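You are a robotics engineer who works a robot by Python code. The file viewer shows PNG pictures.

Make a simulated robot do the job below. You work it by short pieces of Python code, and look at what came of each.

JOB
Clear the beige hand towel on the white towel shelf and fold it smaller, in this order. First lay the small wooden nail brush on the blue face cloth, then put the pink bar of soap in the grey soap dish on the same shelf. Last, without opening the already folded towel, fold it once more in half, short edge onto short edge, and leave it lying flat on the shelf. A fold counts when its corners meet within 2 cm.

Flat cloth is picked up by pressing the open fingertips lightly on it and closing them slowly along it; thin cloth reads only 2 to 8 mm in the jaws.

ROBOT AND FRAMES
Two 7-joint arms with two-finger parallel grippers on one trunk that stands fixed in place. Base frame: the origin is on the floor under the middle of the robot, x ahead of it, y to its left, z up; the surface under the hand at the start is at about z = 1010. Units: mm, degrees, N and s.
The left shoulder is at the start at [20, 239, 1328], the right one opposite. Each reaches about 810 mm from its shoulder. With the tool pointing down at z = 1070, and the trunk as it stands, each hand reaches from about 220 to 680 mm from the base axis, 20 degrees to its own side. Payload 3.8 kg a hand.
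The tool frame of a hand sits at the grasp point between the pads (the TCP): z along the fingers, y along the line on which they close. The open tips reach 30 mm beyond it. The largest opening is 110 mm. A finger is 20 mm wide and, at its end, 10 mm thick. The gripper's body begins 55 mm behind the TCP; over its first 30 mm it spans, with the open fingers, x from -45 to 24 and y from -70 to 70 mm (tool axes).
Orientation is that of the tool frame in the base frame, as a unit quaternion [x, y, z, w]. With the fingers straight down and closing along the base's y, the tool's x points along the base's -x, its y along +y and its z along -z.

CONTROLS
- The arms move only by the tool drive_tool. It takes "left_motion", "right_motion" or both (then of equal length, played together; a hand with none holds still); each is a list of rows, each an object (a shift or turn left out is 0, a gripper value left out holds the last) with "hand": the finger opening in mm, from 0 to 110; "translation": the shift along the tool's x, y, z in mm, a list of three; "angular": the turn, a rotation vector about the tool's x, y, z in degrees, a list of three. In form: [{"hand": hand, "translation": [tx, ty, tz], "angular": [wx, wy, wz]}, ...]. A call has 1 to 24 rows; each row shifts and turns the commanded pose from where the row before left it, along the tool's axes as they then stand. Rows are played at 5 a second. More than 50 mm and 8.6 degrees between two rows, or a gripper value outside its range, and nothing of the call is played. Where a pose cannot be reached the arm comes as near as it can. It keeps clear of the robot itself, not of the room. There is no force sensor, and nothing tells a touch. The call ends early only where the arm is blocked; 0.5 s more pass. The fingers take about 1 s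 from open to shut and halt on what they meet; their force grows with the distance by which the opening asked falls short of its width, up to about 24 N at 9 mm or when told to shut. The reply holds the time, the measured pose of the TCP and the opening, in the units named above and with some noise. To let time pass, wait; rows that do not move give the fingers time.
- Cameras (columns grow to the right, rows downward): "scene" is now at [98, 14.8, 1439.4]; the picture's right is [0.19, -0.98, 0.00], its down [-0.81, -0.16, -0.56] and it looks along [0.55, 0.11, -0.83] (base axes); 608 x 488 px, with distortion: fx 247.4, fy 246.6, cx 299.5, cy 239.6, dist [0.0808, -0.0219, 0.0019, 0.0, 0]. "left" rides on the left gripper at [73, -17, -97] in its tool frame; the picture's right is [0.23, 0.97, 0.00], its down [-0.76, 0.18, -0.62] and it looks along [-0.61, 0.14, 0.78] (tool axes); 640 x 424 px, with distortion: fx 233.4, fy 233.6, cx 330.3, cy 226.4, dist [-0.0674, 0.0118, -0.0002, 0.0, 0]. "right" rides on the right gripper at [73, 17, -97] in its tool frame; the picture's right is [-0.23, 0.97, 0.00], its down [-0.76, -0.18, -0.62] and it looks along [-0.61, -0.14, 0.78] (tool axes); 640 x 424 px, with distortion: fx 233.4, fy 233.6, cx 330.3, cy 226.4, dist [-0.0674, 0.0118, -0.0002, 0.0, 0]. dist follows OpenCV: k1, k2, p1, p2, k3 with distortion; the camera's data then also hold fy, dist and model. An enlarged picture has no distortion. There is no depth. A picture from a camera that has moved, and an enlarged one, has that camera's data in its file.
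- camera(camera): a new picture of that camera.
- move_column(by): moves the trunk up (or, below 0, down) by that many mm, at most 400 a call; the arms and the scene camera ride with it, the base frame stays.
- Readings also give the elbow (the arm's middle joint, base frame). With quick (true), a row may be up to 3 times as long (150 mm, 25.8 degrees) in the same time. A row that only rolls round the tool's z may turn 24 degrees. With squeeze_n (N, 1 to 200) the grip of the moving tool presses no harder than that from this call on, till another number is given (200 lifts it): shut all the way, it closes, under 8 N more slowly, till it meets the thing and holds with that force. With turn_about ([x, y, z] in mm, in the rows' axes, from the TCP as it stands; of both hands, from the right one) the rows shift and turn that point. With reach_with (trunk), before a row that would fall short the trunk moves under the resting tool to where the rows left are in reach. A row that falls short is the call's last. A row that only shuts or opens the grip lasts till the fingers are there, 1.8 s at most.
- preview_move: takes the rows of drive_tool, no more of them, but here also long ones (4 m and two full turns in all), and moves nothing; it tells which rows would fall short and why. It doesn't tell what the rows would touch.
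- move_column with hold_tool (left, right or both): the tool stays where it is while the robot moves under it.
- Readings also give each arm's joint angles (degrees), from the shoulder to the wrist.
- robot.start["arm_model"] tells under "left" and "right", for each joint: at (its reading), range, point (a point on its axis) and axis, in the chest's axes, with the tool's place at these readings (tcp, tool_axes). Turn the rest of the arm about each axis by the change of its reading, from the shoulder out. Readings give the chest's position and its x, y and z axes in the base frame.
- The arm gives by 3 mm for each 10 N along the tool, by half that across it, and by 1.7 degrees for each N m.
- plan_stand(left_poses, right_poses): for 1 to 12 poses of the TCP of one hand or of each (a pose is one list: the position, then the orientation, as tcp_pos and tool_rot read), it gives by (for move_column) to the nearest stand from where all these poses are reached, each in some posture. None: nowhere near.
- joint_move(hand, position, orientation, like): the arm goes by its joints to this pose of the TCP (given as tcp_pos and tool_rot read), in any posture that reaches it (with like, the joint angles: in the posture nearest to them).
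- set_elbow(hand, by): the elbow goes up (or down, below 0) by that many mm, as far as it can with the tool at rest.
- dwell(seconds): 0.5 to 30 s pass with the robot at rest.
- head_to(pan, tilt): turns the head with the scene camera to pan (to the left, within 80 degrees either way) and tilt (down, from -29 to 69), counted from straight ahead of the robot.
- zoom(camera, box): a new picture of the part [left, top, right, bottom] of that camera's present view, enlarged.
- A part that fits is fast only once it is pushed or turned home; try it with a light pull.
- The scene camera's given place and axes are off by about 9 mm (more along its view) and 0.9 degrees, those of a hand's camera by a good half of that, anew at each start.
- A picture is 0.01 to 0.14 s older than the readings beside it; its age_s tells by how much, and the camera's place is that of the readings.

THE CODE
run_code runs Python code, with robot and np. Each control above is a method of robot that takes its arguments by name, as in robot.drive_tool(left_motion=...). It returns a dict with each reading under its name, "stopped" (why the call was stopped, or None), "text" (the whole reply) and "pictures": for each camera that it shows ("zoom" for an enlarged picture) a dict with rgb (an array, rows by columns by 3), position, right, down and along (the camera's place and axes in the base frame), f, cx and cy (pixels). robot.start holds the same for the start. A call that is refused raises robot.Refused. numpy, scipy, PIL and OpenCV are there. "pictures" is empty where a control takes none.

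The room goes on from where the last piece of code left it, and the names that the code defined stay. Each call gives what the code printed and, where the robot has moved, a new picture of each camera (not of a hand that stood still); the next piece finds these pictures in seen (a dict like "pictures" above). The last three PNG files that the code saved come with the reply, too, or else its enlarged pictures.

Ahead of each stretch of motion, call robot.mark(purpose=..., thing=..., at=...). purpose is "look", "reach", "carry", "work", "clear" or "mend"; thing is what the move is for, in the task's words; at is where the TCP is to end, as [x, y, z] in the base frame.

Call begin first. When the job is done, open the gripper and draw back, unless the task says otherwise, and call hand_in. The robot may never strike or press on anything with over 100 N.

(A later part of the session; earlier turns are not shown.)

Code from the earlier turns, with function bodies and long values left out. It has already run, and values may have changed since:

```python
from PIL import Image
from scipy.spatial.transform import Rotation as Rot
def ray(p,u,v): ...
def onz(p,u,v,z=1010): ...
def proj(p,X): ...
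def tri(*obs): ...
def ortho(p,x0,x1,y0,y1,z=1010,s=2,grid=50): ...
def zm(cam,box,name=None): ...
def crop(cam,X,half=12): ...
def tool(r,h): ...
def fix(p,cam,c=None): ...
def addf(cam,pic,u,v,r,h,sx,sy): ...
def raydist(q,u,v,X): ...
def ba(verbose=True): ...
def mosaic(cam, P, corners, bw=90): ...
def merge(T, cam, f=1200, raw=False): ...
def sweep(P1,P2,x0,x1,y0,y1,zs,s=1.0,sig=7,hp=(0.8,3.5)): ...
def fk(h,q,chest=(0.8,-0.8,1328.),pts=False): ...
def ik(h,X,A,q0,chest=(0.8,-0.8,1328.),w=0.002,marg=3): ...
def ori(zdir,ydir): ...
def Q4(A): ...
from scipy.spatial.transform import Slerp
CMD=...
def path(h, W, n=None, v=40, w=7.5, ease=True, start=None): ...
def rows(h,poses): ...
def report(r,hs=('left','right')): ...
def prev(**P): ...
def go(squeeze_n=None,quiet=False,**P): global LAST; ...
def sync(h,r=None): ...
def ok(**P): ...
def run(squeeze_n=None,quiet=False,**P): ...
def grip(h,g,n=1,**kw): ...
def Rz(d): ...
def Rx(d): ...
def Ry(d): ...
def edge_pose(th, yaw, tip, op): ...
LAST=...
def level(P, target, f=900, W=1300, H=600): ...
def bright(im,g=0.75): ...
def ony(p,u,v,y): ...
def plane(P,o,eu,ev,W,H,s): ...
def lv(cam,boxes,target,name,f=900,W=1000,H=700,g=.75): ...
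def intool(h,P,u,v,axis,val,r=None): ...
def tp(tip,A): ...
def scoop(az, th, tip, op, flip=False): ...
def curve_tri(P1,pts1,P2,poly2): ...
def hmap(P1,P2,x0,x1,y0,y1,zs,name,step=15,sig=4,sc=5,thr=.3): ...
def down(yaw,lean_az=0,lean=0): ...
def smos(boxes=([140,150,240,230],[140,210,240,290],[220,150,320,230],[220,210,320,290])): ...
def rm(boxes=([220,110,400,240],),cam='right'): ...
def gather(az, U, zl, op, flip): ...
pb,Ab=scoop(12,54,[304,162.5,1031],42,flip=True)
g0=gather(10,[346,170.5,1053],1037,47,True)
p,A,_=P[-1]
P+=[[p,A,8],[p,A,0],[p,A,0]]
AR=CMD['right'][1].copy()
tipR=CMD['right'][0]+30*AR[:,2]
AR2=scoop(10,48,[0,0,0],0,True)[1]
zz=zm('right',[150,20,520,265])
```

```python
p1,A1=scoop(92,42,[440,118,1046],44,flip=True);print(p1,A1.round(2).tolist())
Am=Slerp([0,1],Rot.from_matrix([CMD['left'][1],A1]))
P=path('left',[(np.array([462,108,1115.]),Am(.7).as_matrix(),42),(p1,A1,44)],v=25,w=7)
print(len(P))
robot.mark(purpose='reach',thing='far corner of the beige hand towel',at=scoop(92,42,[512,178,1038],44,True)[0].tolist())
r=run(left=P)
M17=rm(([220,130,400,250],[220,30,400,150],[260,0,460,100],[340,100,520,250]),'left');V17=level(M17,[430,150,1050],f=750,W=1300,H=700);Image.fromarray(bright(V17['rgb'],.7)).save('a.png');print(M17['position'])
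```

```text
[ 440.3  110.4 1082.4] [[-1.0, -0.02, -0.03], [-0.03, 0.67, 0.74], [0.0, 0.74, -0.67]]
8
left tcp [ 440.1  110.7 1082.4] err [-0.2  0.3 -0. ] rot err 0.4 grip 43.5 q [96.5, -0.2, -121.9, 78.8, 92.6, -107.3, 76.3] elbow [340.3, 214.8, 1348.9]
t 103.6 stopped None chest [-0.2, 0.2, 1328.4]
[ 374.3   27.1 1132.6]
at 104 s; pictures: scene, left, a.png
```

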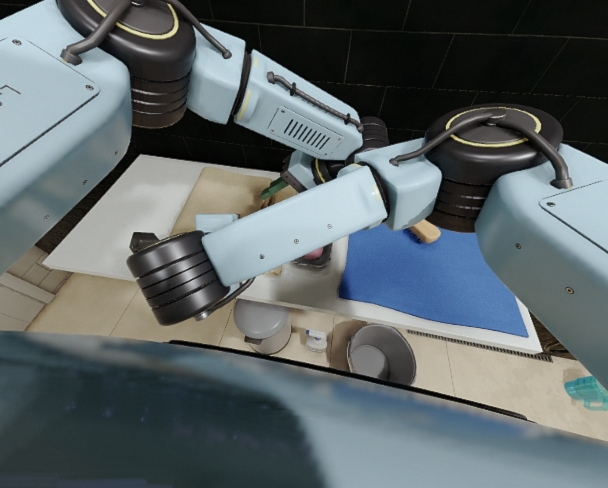

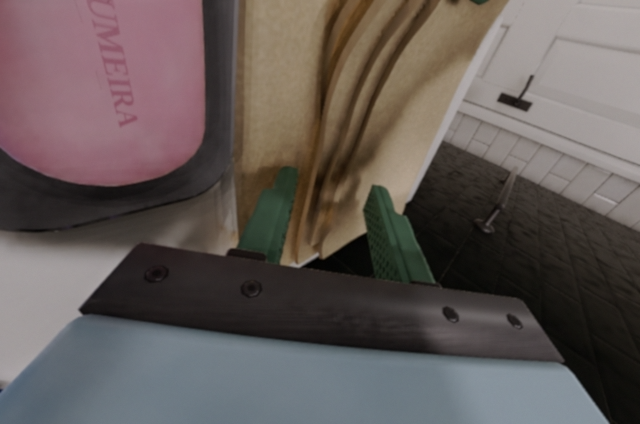

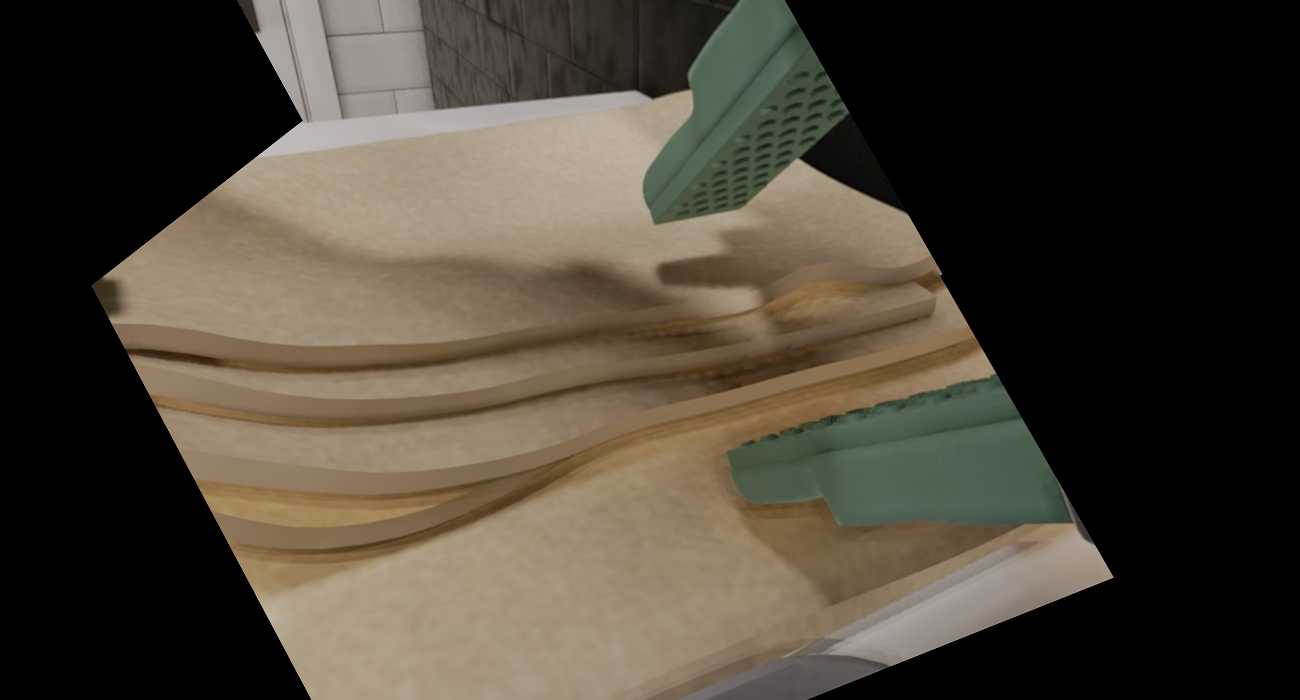

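```python
M18=rm(([270,170,350,270],[280,100,370,180],[295,40,395,120],[310,0,420,70]),'left')
M18=merge([zm('left',b) for b in ([270,205,360,270],[270,155,360,215],[280,105,370,165],[290,55,380,115],[305,0,405,66])],'left',f=1400)
V18=level(M18,[440,150,1040],f=1300,W=1500,H=600);im=V18['rgb'].astype(float);im=np.clip((im-im[im>0].min())*1.5,0,255).astype('u1');Image.fromarray(im).save('a.png')
for u,v in ((250,545),(350,550),(450,520),(550,472)): print('L1',[onz(V17,u,v,z) for z in (1031,1040,1050)])
for u,v in ((400,493),(550,466),(650,422),(800,385),(960,340)): print('L2',[ony(V17,u,v,y) for y in (135,145,150)])
V=lv('scene',([225,160,305,224],),[480,150,1040],'b.png',f=4000,W=1000,H=800,g=.8)
```

```text
L1 [array([ 348.4,  146.4, 1031. ]), array([ 350.7,  135.8, 1040. ]), array([ 353.2,  124.1, 1050. ])]
L1 [array([ 364.8,  137.6, 1031. ]), array([ 365.7,  127.8, 1040. ]), array([ 366.6,  116.9, 1050. ])]
L1 [array([ 382.9,  137.7, 1031. ]), array([ 382.1,  127.9, 1040. ]), array([ 381.3,  117. , 1050. ])]
L1 [array([ 404.4,  143.1, 1031. ]), array([ 401.7,  132.8, 1040. ]), array([ 398.8,  121.4, 1050. ])]
L2 [array([ 375.3,  135. , 1042.9]), array([ 375.4,  145. , 1034.6]), array([ 375.4,  150. , 1030.4])]
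L2 [array([ 402.4,  135. , 1039.5]), array([ 405. ,  145. , 1030.9]), array([ 406.3,  150. , 1026.6])]
L2 [array([ 423.2,  135. , 1043.5]), array([ 427.7,  145. , 1035.2]), array([ 430. ,  150. , 1031.1])]
L2 [array([ 458.5,  135. , 1042.4]), array([ 466.3,  145. , 1034. ]), array([ 470.1,  150. , 1029.9])]
L2 [array([ 503.1,  135. , 1042.7]), array([ 515.1,  145. , 1034.3]), array([ 521. ,  150. , 1030.2])]
at 104 s; pictures: a.png, b.png
```

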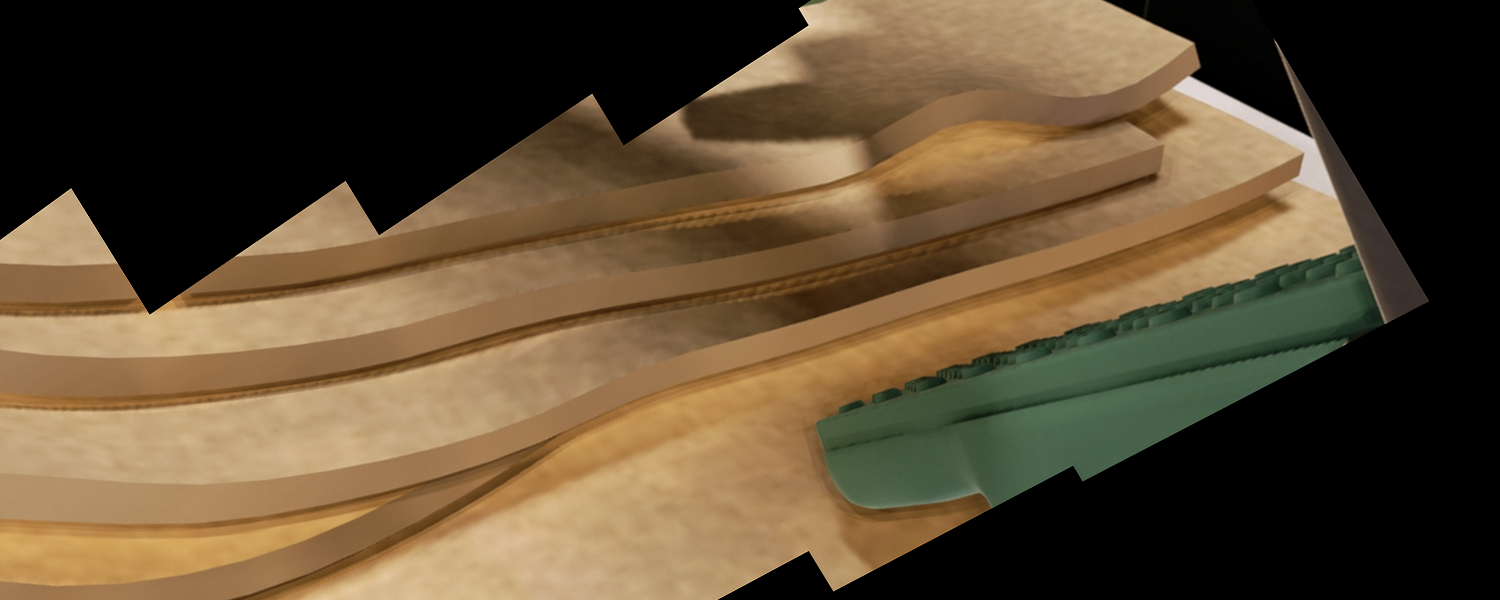

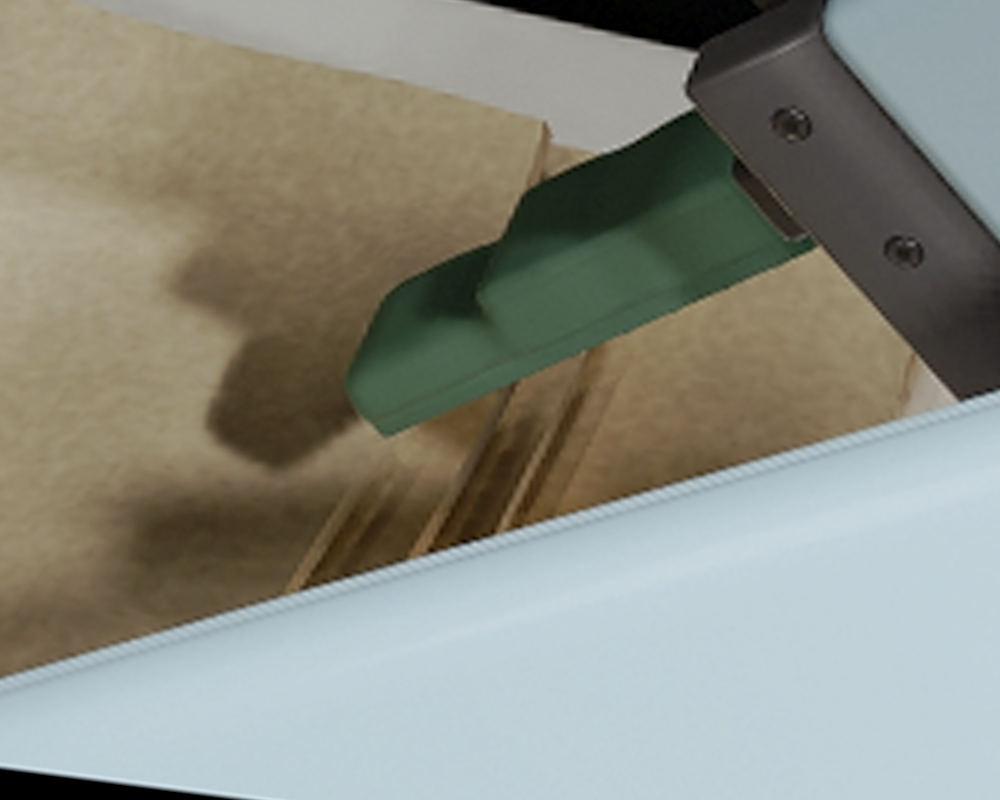

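```python
AR3=Rx(-14)@scoop(10,46,[0,0,0],0,True)[1]
tR=np.array([324,174,1114.])
print(AR3[:,2].round(2).tolist(),AR3[:,0].round(2).tolist())
robot.mark(purpose='work',thing='fold the beige hand towel: lift the near corner',at=tp(tR,AR3).tolist())
r=run(right=path('right',[(tp(tR,AR3),AR3,0)],n=6))
def edgeview(name,target=[440,150,1050],f=1000):
    M=merge([zm('left',b) for b in ([250,190,380,280],[260,120,400,210],[270,50,420,150],[290,0,480,100])],'left',f=1100)
    V=level(M,target,f=f,W=1500,H=700);Image.fromarray(np.clip(bright(V['rgb'],.8)*1.2,0,255).astype('u1')).save(name);return V
V19=edgeview('a.png')
```

```text
[0.68, -0.06, -0.73] [-0.17, 0.96, -0.24]
right tcp [ 304.5  172.8 1131.5] err [ 1.  -2.9 -4.3] rot err 0.5 grip 14.4 q [85.6, -23.5, -98.6, 97.4, -131.0, 108.9, 11.9] elbow [302.6, -81.9, 1302.3]
t 105.2 stopped None chest [-0.7, 1.5, 1329.0]
at 105 s; pictures: scene, right, a.png
```

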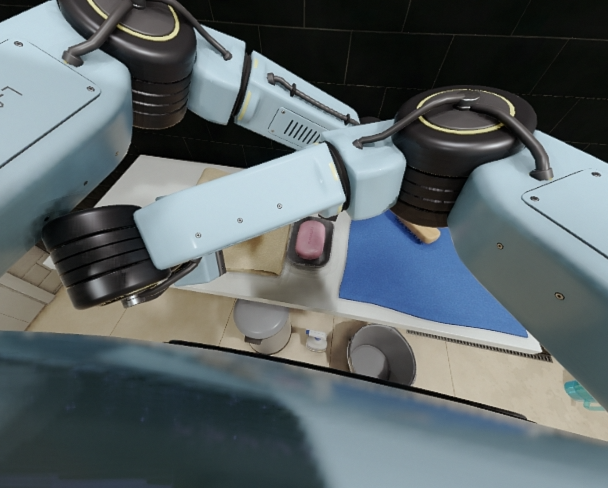

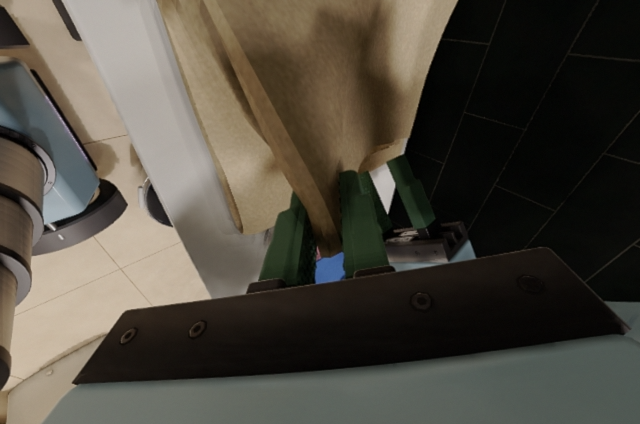

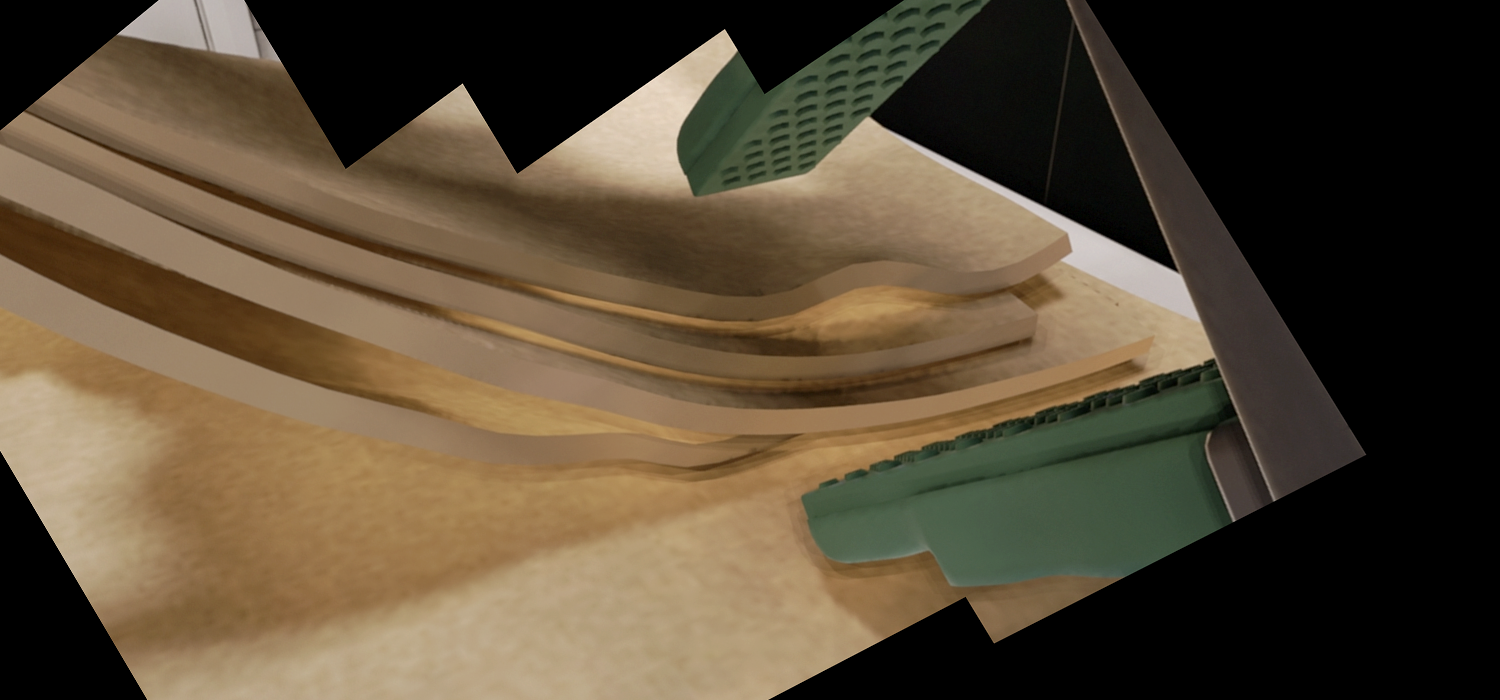

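```python
for u,v in ((50,328),(300,412),(500,462),(690,468)): print('L1',[ony(V19,u,v,y) for y in (130,138,146)])
for u,v in ((300,310),(500,378),(750,432),(1150,357)): print('L2',[ony(V19,u,v,y) for y in (130,138,146)])
for u,v in ((300,235),(500,290),(750,320),(1070,252)): print('L4',[ony(V19,u,v,y) for y in (150,158,166)])
print('shadow',[onz(V19,u,v,1030) for u,v in ((120,640),(400,580),(700,500))])
pa,Aa=scoop(92,40,[386,124,1040],50,True);pb,Ab=scoop(92,38,[388,172,1039],50,True);pc,Ac=scoop(92,38,[500,185,1040],40,True)
P=path('left',[(pa,Aa,50)],n=4);P+=path('left',[(pb,Ab,50)],n=5,start=P[-1]);P+=path('left',[(pc,Ac,40)],n=8,start=P[-1])
print(ok(left=P))
```

```text
L1 [array([ 355. ,  130. , 1086.8]), array([ 353.5,  138. , 1083.2]), array([ 352. ,  146. , 1079.6])]
L1 [array([ 373.7,  130. , 1071.3]), array([ 373.6,  138. , 1066.5]), array([ 373.5,  146. , 1061.7])]
L1 [array([ 394. ,  130. , 1057.2]), array([ 395.5,  138. , 1051.3]), array([ 397.1,  146. , 1045.4])]
L1 [array([ 419.8,  130. , 1046.9]), array([ 423.3,  138. , 1040.2]), array([ 426.8,  146. , 1033.5])]
L2 [array([ 376.3,  130. , 1083.2]), array([ 376.4,  138. , 1079.4]), array([ 376.5,  146. , 1075.5])]
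L2 [array([ 395.6,  130. , 1069.1]), array([ 397.2,  138. , 1064.1]), array([ 398.9,  146. , 1059.2])]
L2 [array([ 429.3,  130. , 1049.9]), array([ 433.6,  138. , 1043.4]), array([ 437.9,  146. , 1037. ])]
L2 [array([ 511.6,  130. , 1038.9]), array([ 522.3,  138. , 1031.6]), array([ 533. ,  146. , 1024.3])]
L4 [array([ 378.7,  150. , 1083.3]), array([ 379. ,  158. , 1080.1]), array([ 379.3,  166. , 1076.8])]
L4 [array([ 401.5,  150. , 1070.3]), array([ 403.2,  158. , 1066.2]), array([ 405. ,  166. , 1062.2])]
L4 [array([ 440. ,  150. , 1055.6]), array([ 444.3,  158. , 1050.5]), array([ 448.5,  166. , 1045.5])]
L4 [array([ 508.4,  150. , 1052.3]), array([ 517.1,  158. , 1047. ]), array([ 525.8,  166. , 1041.8])]
shadow [array([ 344.6,  152.2, 1030. ]), array([ 380.3,  146. , 1030. ]), array([ 426.6,  141.9, 1030. ])]
True
at 105 s; pictures: scene
```

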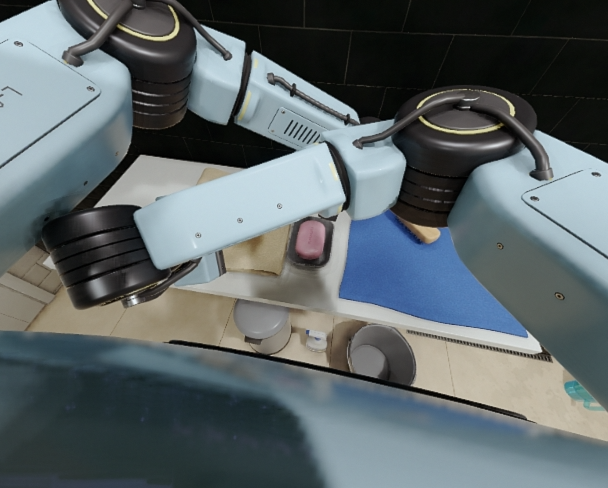

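```python
pa,Aa=scoop(92,40,[378,124,1044],64,True);pb,Ab=scoop(92,37,[376,170,1041],64,True)
P=path('left',[(pa,Aa,64)],n=5,v=20);P+=path('left',[(pb,Ab,64)],n=5,start=P[-1])
r=run(left=P);report(r,['right'])
V20=edgeview('a.png',target=[420,160,1055],f=700)
```

```text
left tcp [ 375.1  166.2 1083.7] err [-1.1  0.9 -0.9] rot err 0.4 grip 64.4 q [101.8, 6.3, -127.6, 100.0, 96.4, -105.6, 89.1] elbow [340.3, 249.2, 1377.1]
t 107.7 stopped None chest [-1.0, 1.1, 1328.0]
right tcp [ 304.8  172.9 1132. ] err [ 1.3 -2.8 -3.8] rot err 0.5 grip 14.4 q [85.8, -23.5, -98.3, 97.5, -130.9, 108.9, 11.8] elbow [300.8, -84.1, 1303.2]
t 107.7 stopped None chest [-1.0, 1.1, 1328.0]
at 108 s; pictures: scene, left, a.png
```

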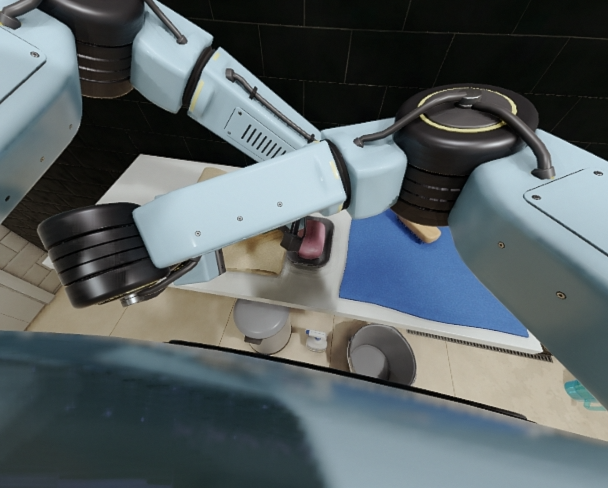

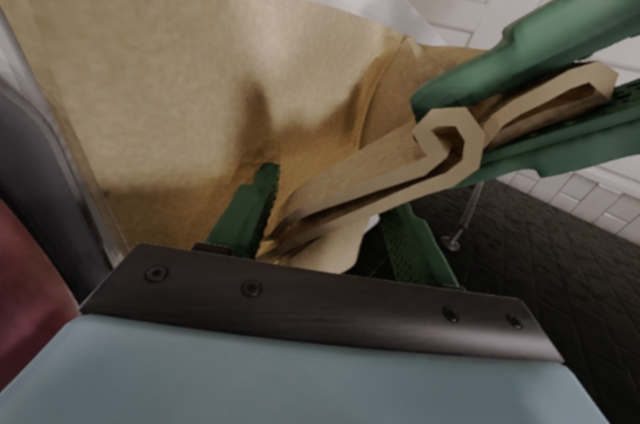

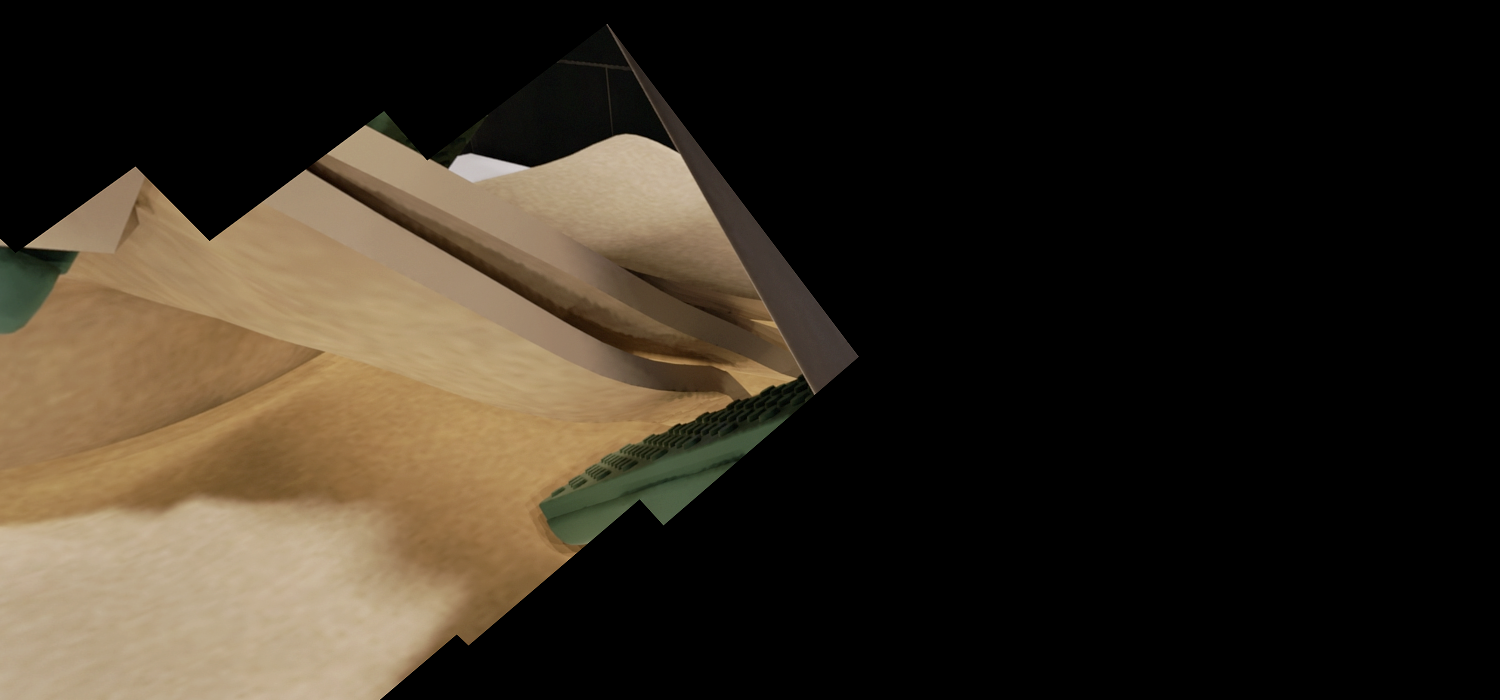

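```python
pb,Ab=scoop(92,36,[392,181,1042],60,True);pc,Ac=scoop(92,35,[470,186,1042.5],48,True)
P=path('left',[(pb,Ab,60),(pc,Ac,48)],n=10)
AR4=Rx(-8)@scoop(10,47,[0,0,0],0,True)[1]
PR=[CMD['right']]*2+path('right',[(tp([322,170,1088],AR4),AR4,0)],n=8)
r=run(left=P,right=PR)
V21=edgeview('a.png',target=[470,160,1055],f=900)
zz=zm('right',[330,60,560,240]);Image.fromarray(bright(zz['rgb'],.6)).save('b.png')
```

```text
left tcp [ 470.6  173.8 1078.9] err [ 0.2 -1.4 -0.5] rot err 0.4 grip 48.3 q [98.7, 2.3, -130.5, 76.7, 90.9, -105.7, 69.8] elbow [342.5, 226.9, 1357.2]
right tcp [ 302.1  167.8 1108. ] err [ 0.2 -1.7 -2.2] rot err 0.4 grip 14.5 q [86.6, -20.8, -102.0, 101.7, -131.3, 102.5, 19.2] elbow [308.8, -98.8, 1300.6]
t 110.2 stopped None chest [0.3, 0.0, 1324.4]
at 110 s; pictures: scene, right, left, a.png, b.png
```

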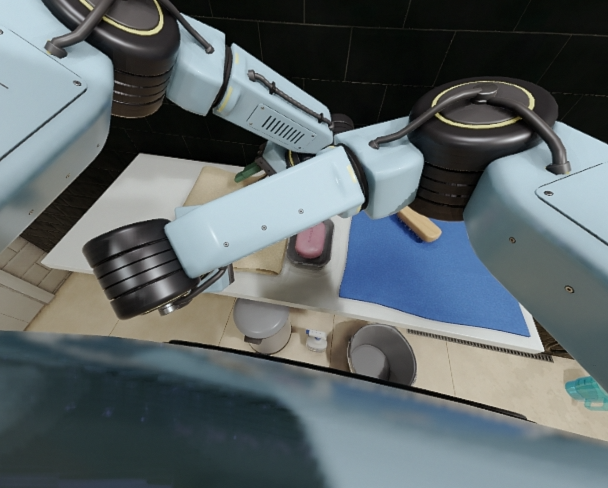

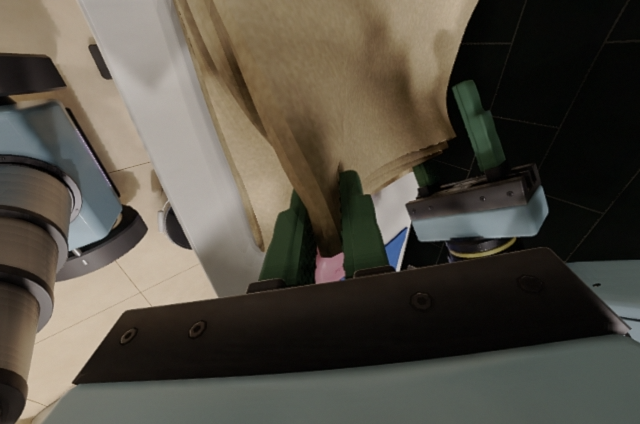

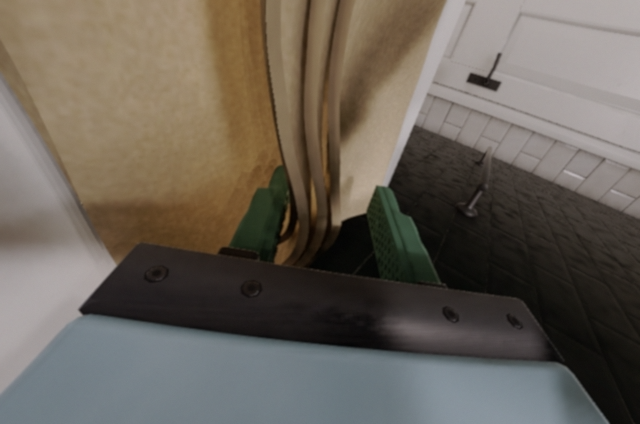

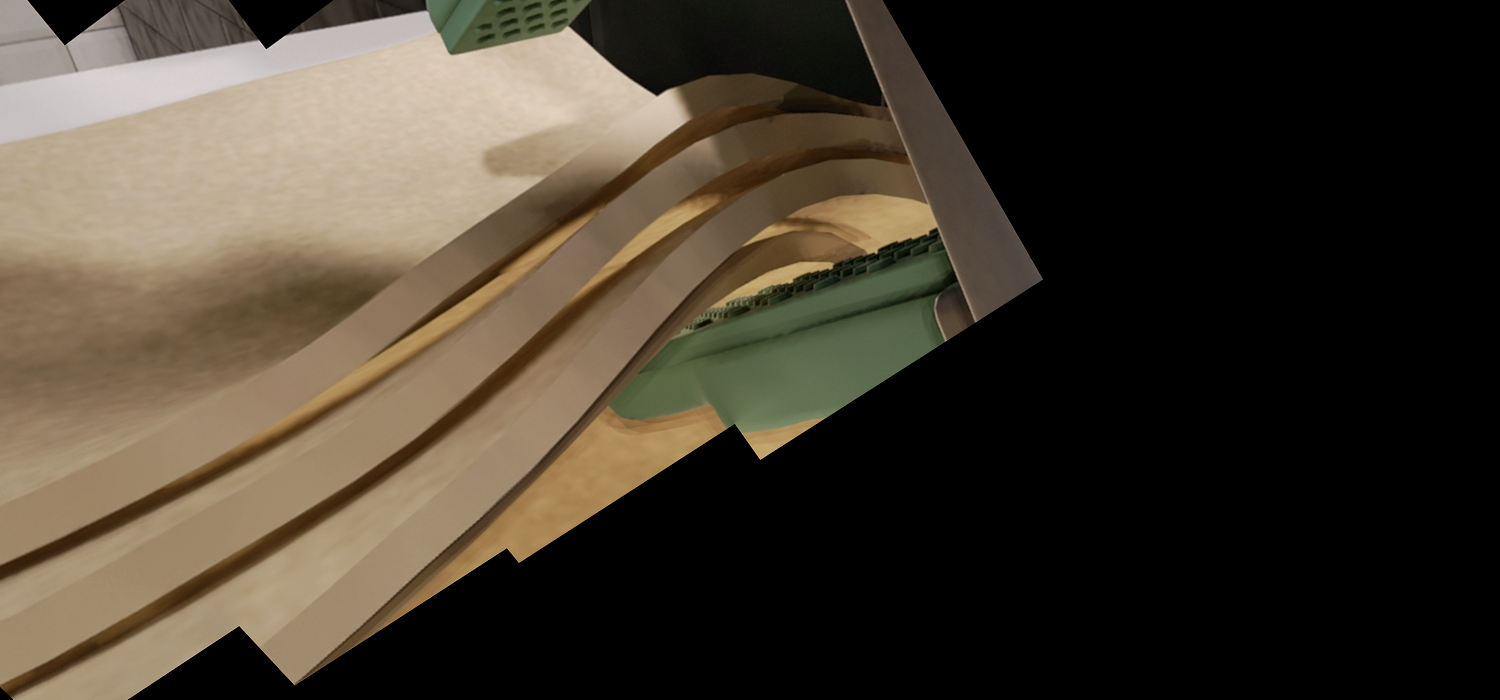

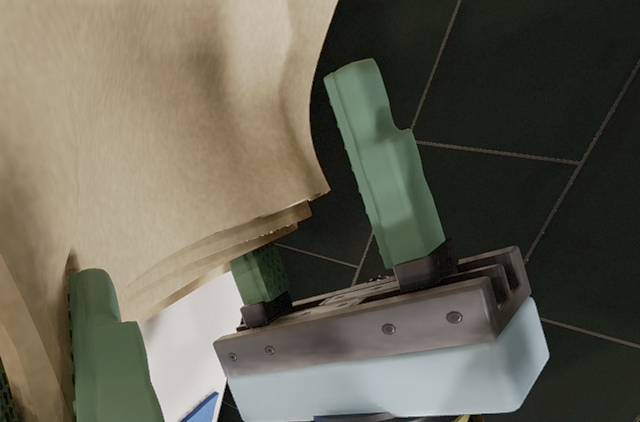

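```python
V=lv('scene',([215,140,285,196],),[500,190,1060],'a.png',f=4500,W=1100,H=850,g=.8)
zr=zm('right',[400,110,500,185]);Image.fromarray(bright(zr['rgb'],.6)).save('b.png')
zl=zm('left',[255,170,375,280]);Image.fromarray(bright(zl['rgb'],.6)).save('c.png')
```

```text
at 110 s; pictures: a.png, b.png, c.png
```

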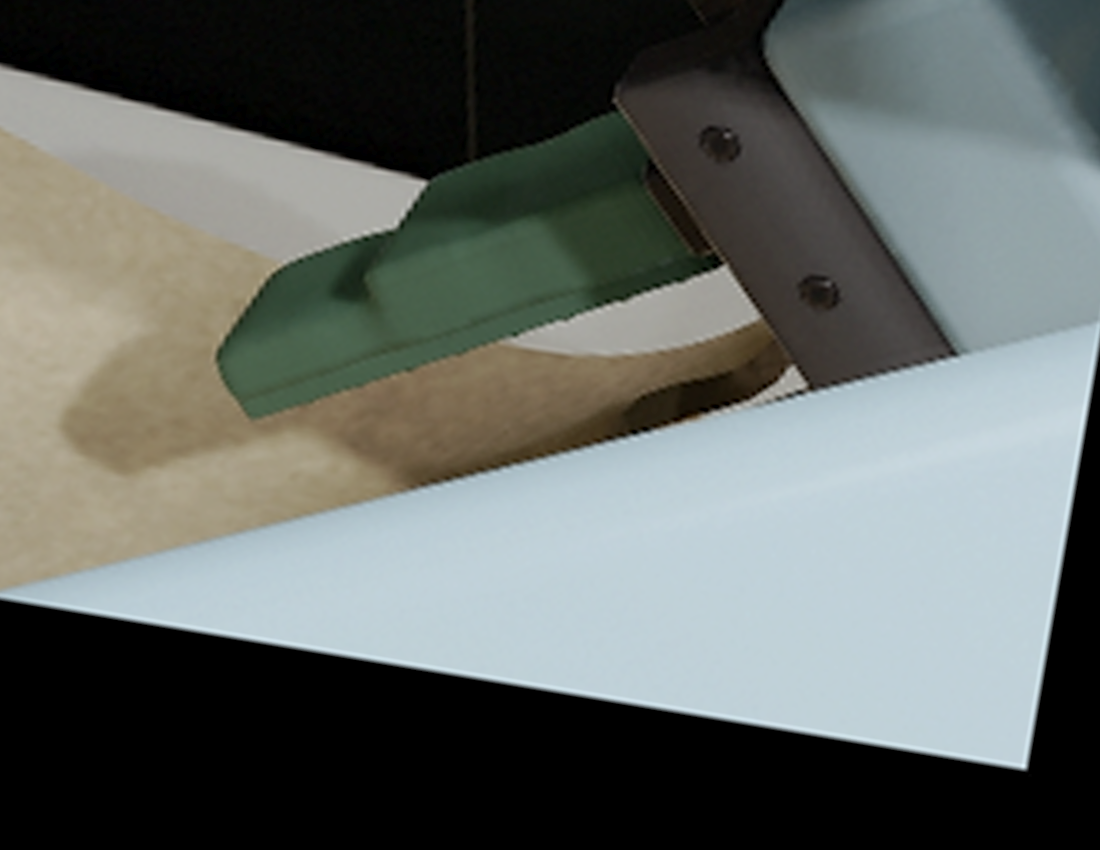

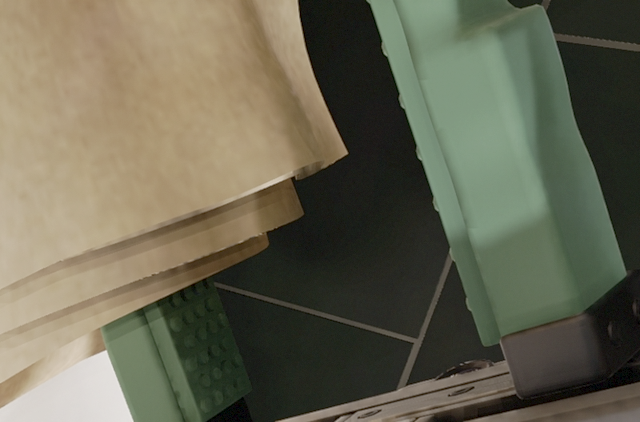

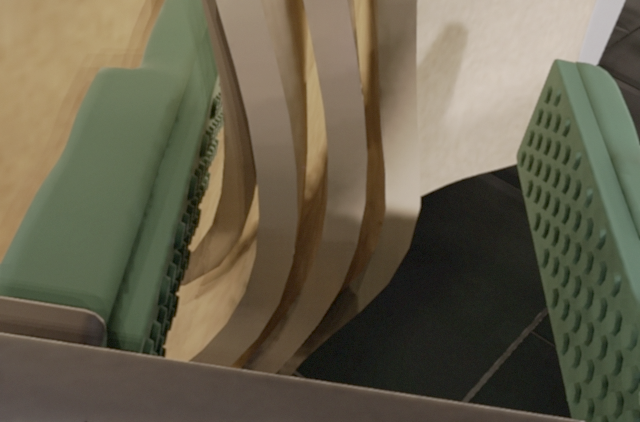

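```python
pc,Ac=scoop(92,33,[500,187,1058],42,True)
r=run(left=path('left',[(pc,Ac,42)],n=6))
V=lv('scene',([215,130,285,186],),[510,190,1070],'a.png',f=4500,W=1100,H=850,g=.8)
zr=zm('right',[380,90,520,195]);Image.fromarray(bright(zr['rgb'],.6)).save('b.png')
zl=zm('left',[235,140,425,280]);Image.fromarray(bright(zl['rgb'],.6)).save('c.png')
```

```text
left tcp [ 499.1  173.2 1091. ] err [-1.4 -0.1 -1. ] rot err 0.3 grip 42.4 q [98.0, -1.0, -132.3, 67.3, 90.4, -106.5, 62.9] elbow [341.9, 206.9, 1352.2]
t 112.0 stopped None chest [0.3, -0.7, 1326.5]
at 112 s; pictures: scene, left, a.png, b.png, c.png
```

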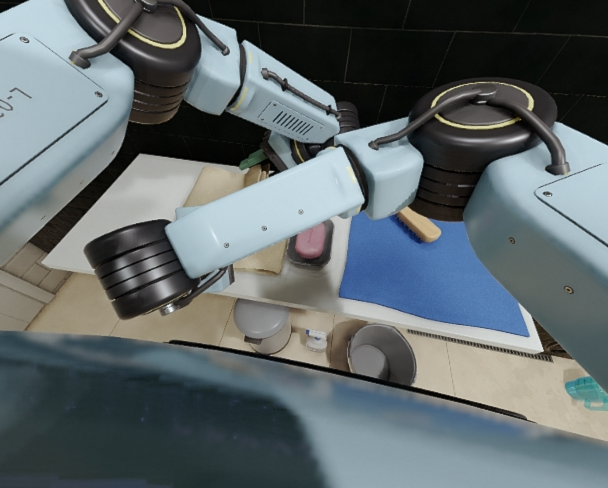

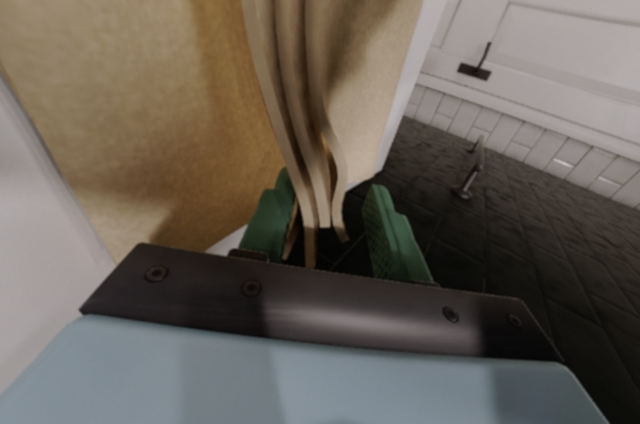

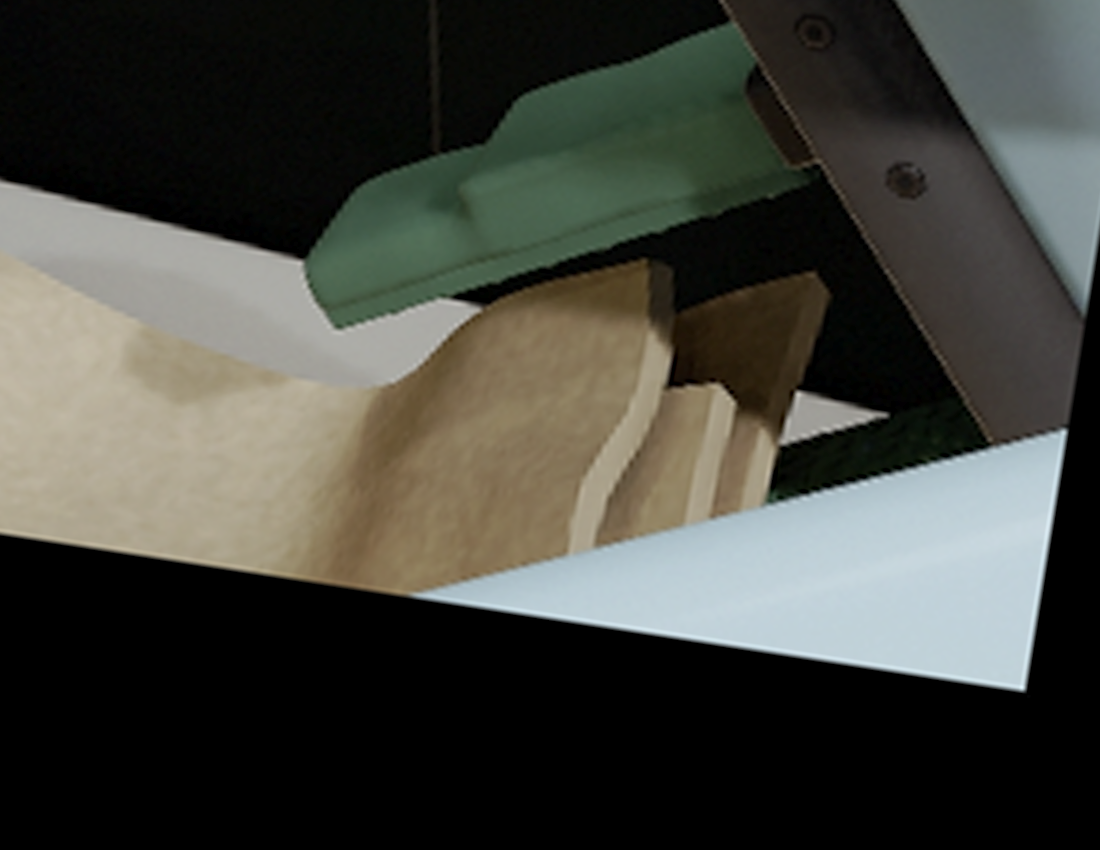

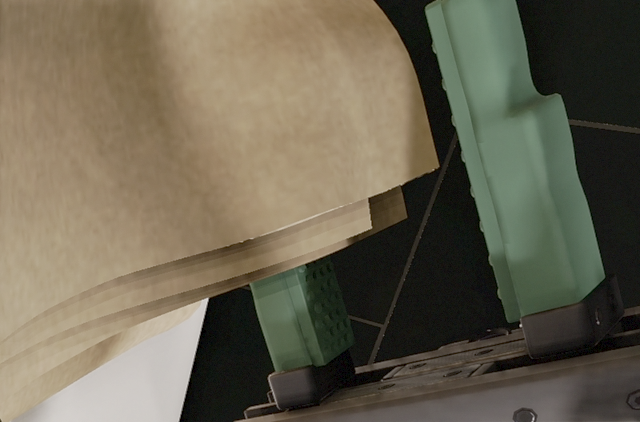

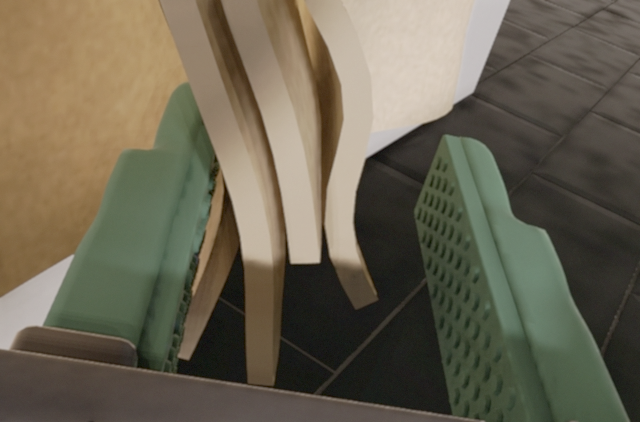

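```python
ZL=fix(zl,'left');ZR=fix(zr,'right');p,R=tool(LAST,'left')
for k,o in (('L4',[(V,660,262),(ZL,367,305),(ZR,438,168)]),('L3',[(V,727,392),(ZL,305,263),(ZR,371,225)]),('L2',[(V,823,284),(ZL,260,385),(ZR,407,215)])):
    X,e=tri(*o);print(k,X,e,'tool',R.inv().apply(X-p))
print('L1',[intool('left',ZL,186,358,1,y) for y in (-22,-19,-16)])
print('L1 edge on pad',[intool('left',ZL,u,v,1,-18) for u,v in ((222,175),(212,230),(198,300))])
SN=smos(([200,200,300,280],[230,150,330,230]));Image.fromarray(ortho(SN,251,591,41,301,z=1028,s=3,grid=20)).save('a.png')
LC=fix(robot.camera(camera='left')['pictures']['left'],'left');print('crease from left cam',[onz(LC,u,v,1025) for u,v in ((0,62),(60,165),(112,255))])
```

```text
L4 [ 508.1  174.8 1103.6] [0.7, 1.3, 1.7] tool [-9.  11.3 -5.7]
L3 [ 496.3  161.1 1096.1] [1.0, 1.5, 2.1] tool [  3.2  -2.2 -12.8]
L2 [ 522.1  158.2 1095.9] [1.3, 1.5, 2.4] tool [-22.5  -4.4 -15.8]
L1 [array([-134. ,  -22. ,   91.3]), array([-30.9, -19. ,  -3.2]), array([ 72.2, -16. , -97.8])]
L1 edge on pad [array([ 12. , -18. ,  -4.9]), array([  5.3, -18. , -10. ]), array([  3.2, -18. , -23.6])]
crease from left cam [array([ 452. ,   96.1, 1025. ]), array([ 480.1,   97.7, 1025. ]), array([ 524.4,  100.9, 1025. ])]
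at 112 s; pictures: a.png
```

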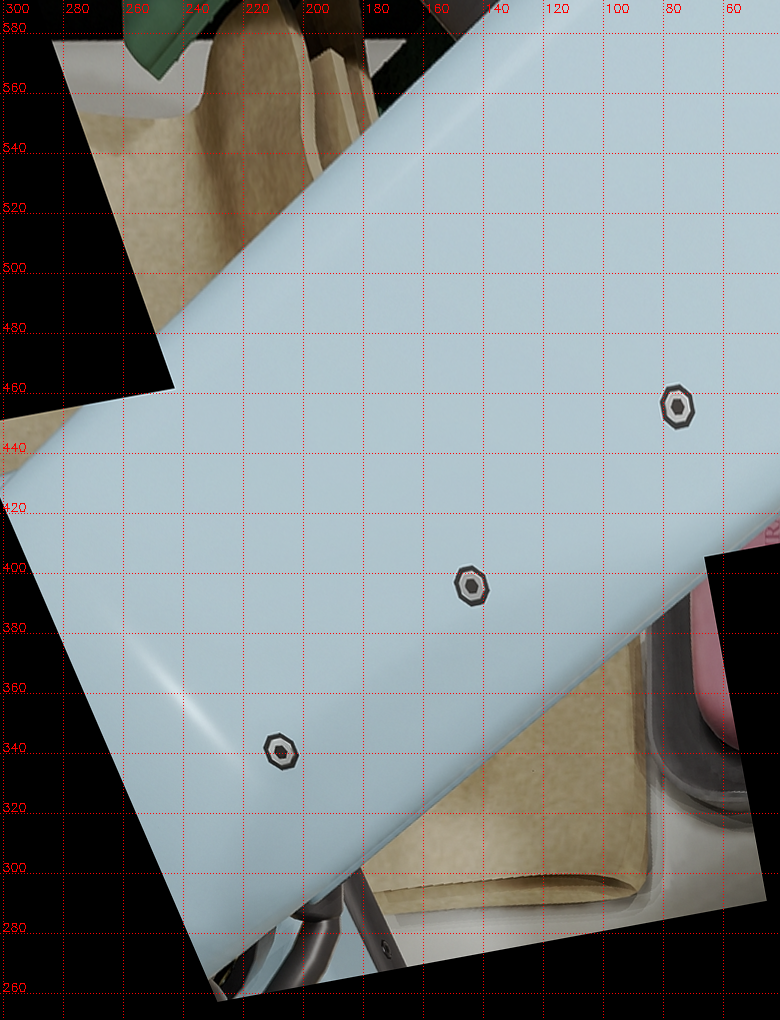

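```python
p,A,g=CMD['left']
P=[[p+A[:,1]*-d,A,gg] for d,gg in ((2,32),(4,22),(5,12),(5,0),(5,0),(5,0))]
r=run(left=P,squeeze_n=16)
AL=CMD['left'][1].copy();tL=CMD['left'][0]+30*AL[:,2];print(tL)
AR4=CMD['right'][1].copy();AR5=Rx(-8)@scoop(8,46,[0,0,0],0,True)[1]
PL=path('left',[(tp([504,190,1098],AL),AL,0),(tp([508,162,1106],AL),AL,0)],n=8)
PR=path('right',[(tp([322,165,1102],AR4),AR4,0),(tp([322,146,1106],AR5),AR5,0)],n=8)
robot.mark(purpose='work',thing='fold the beige hand towel, short edge onto short edge',at=tp([511,136,1046],AL).tolist())
r=run(left=PL,right=PR)
SN=smos(([200,200,300,280],[230,150,330,230],[140,150,240,230],[140,210,240,290],[280,200,360,280]));Image.fromarray(ortho(SN,251,591,-19,381,z=1028,s=2.6,grid=20)).save('a.png')
LC=fix(robot.camera(camera='left')['pictures']['left'],'left');RC=fix(robot.camera(camera='right')['pictures']['right'],'right')
Image.fromarray(np.hstack([bright(ortho(P_,251,591,41,301,z=1028,s=2.4,grid=20),.6) for P_ in (LC,RC)])).save('b.png')
```

```text
left tcp [ 499.5  171.1 1088.1] err [-1.1  0.5  0.3] rot err 0.4 grip 10.4 q [97.3, -1.5, -132.2, 66.1, 90.2, -106.5, 62.4] elbow [341.9, 208.0, 1346.2]
t 114.1 stopped None chest [0.2, -0.7, 1326.5]
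[ 499.7  195.7 1071.4]
left tcp [ 508.8  138.5 1122.4] err [-0.1  1.6  0.1] rot err 0.2 grip 10.4 q [98.5, -5.8, -129.5, 60.0, 91.2, -110.6, 59.0] elbow [339.7, 185.7, 1356.2]
right tcp [ 300.9  144.2 1123.4] err [-0.5 -1.9 -4.4] rot err 0.4 grip 14.5 q [90.6, -18.5, -102.3, 107.2, -128.3, 104.0, 24.3] elbow [316.5, -109.1, 1322.3]
t 116.1 stopped None chest [1.1, -0.1, 1327.5]
at 116 s; pictures: scene, right, left, a.png, b.png
```

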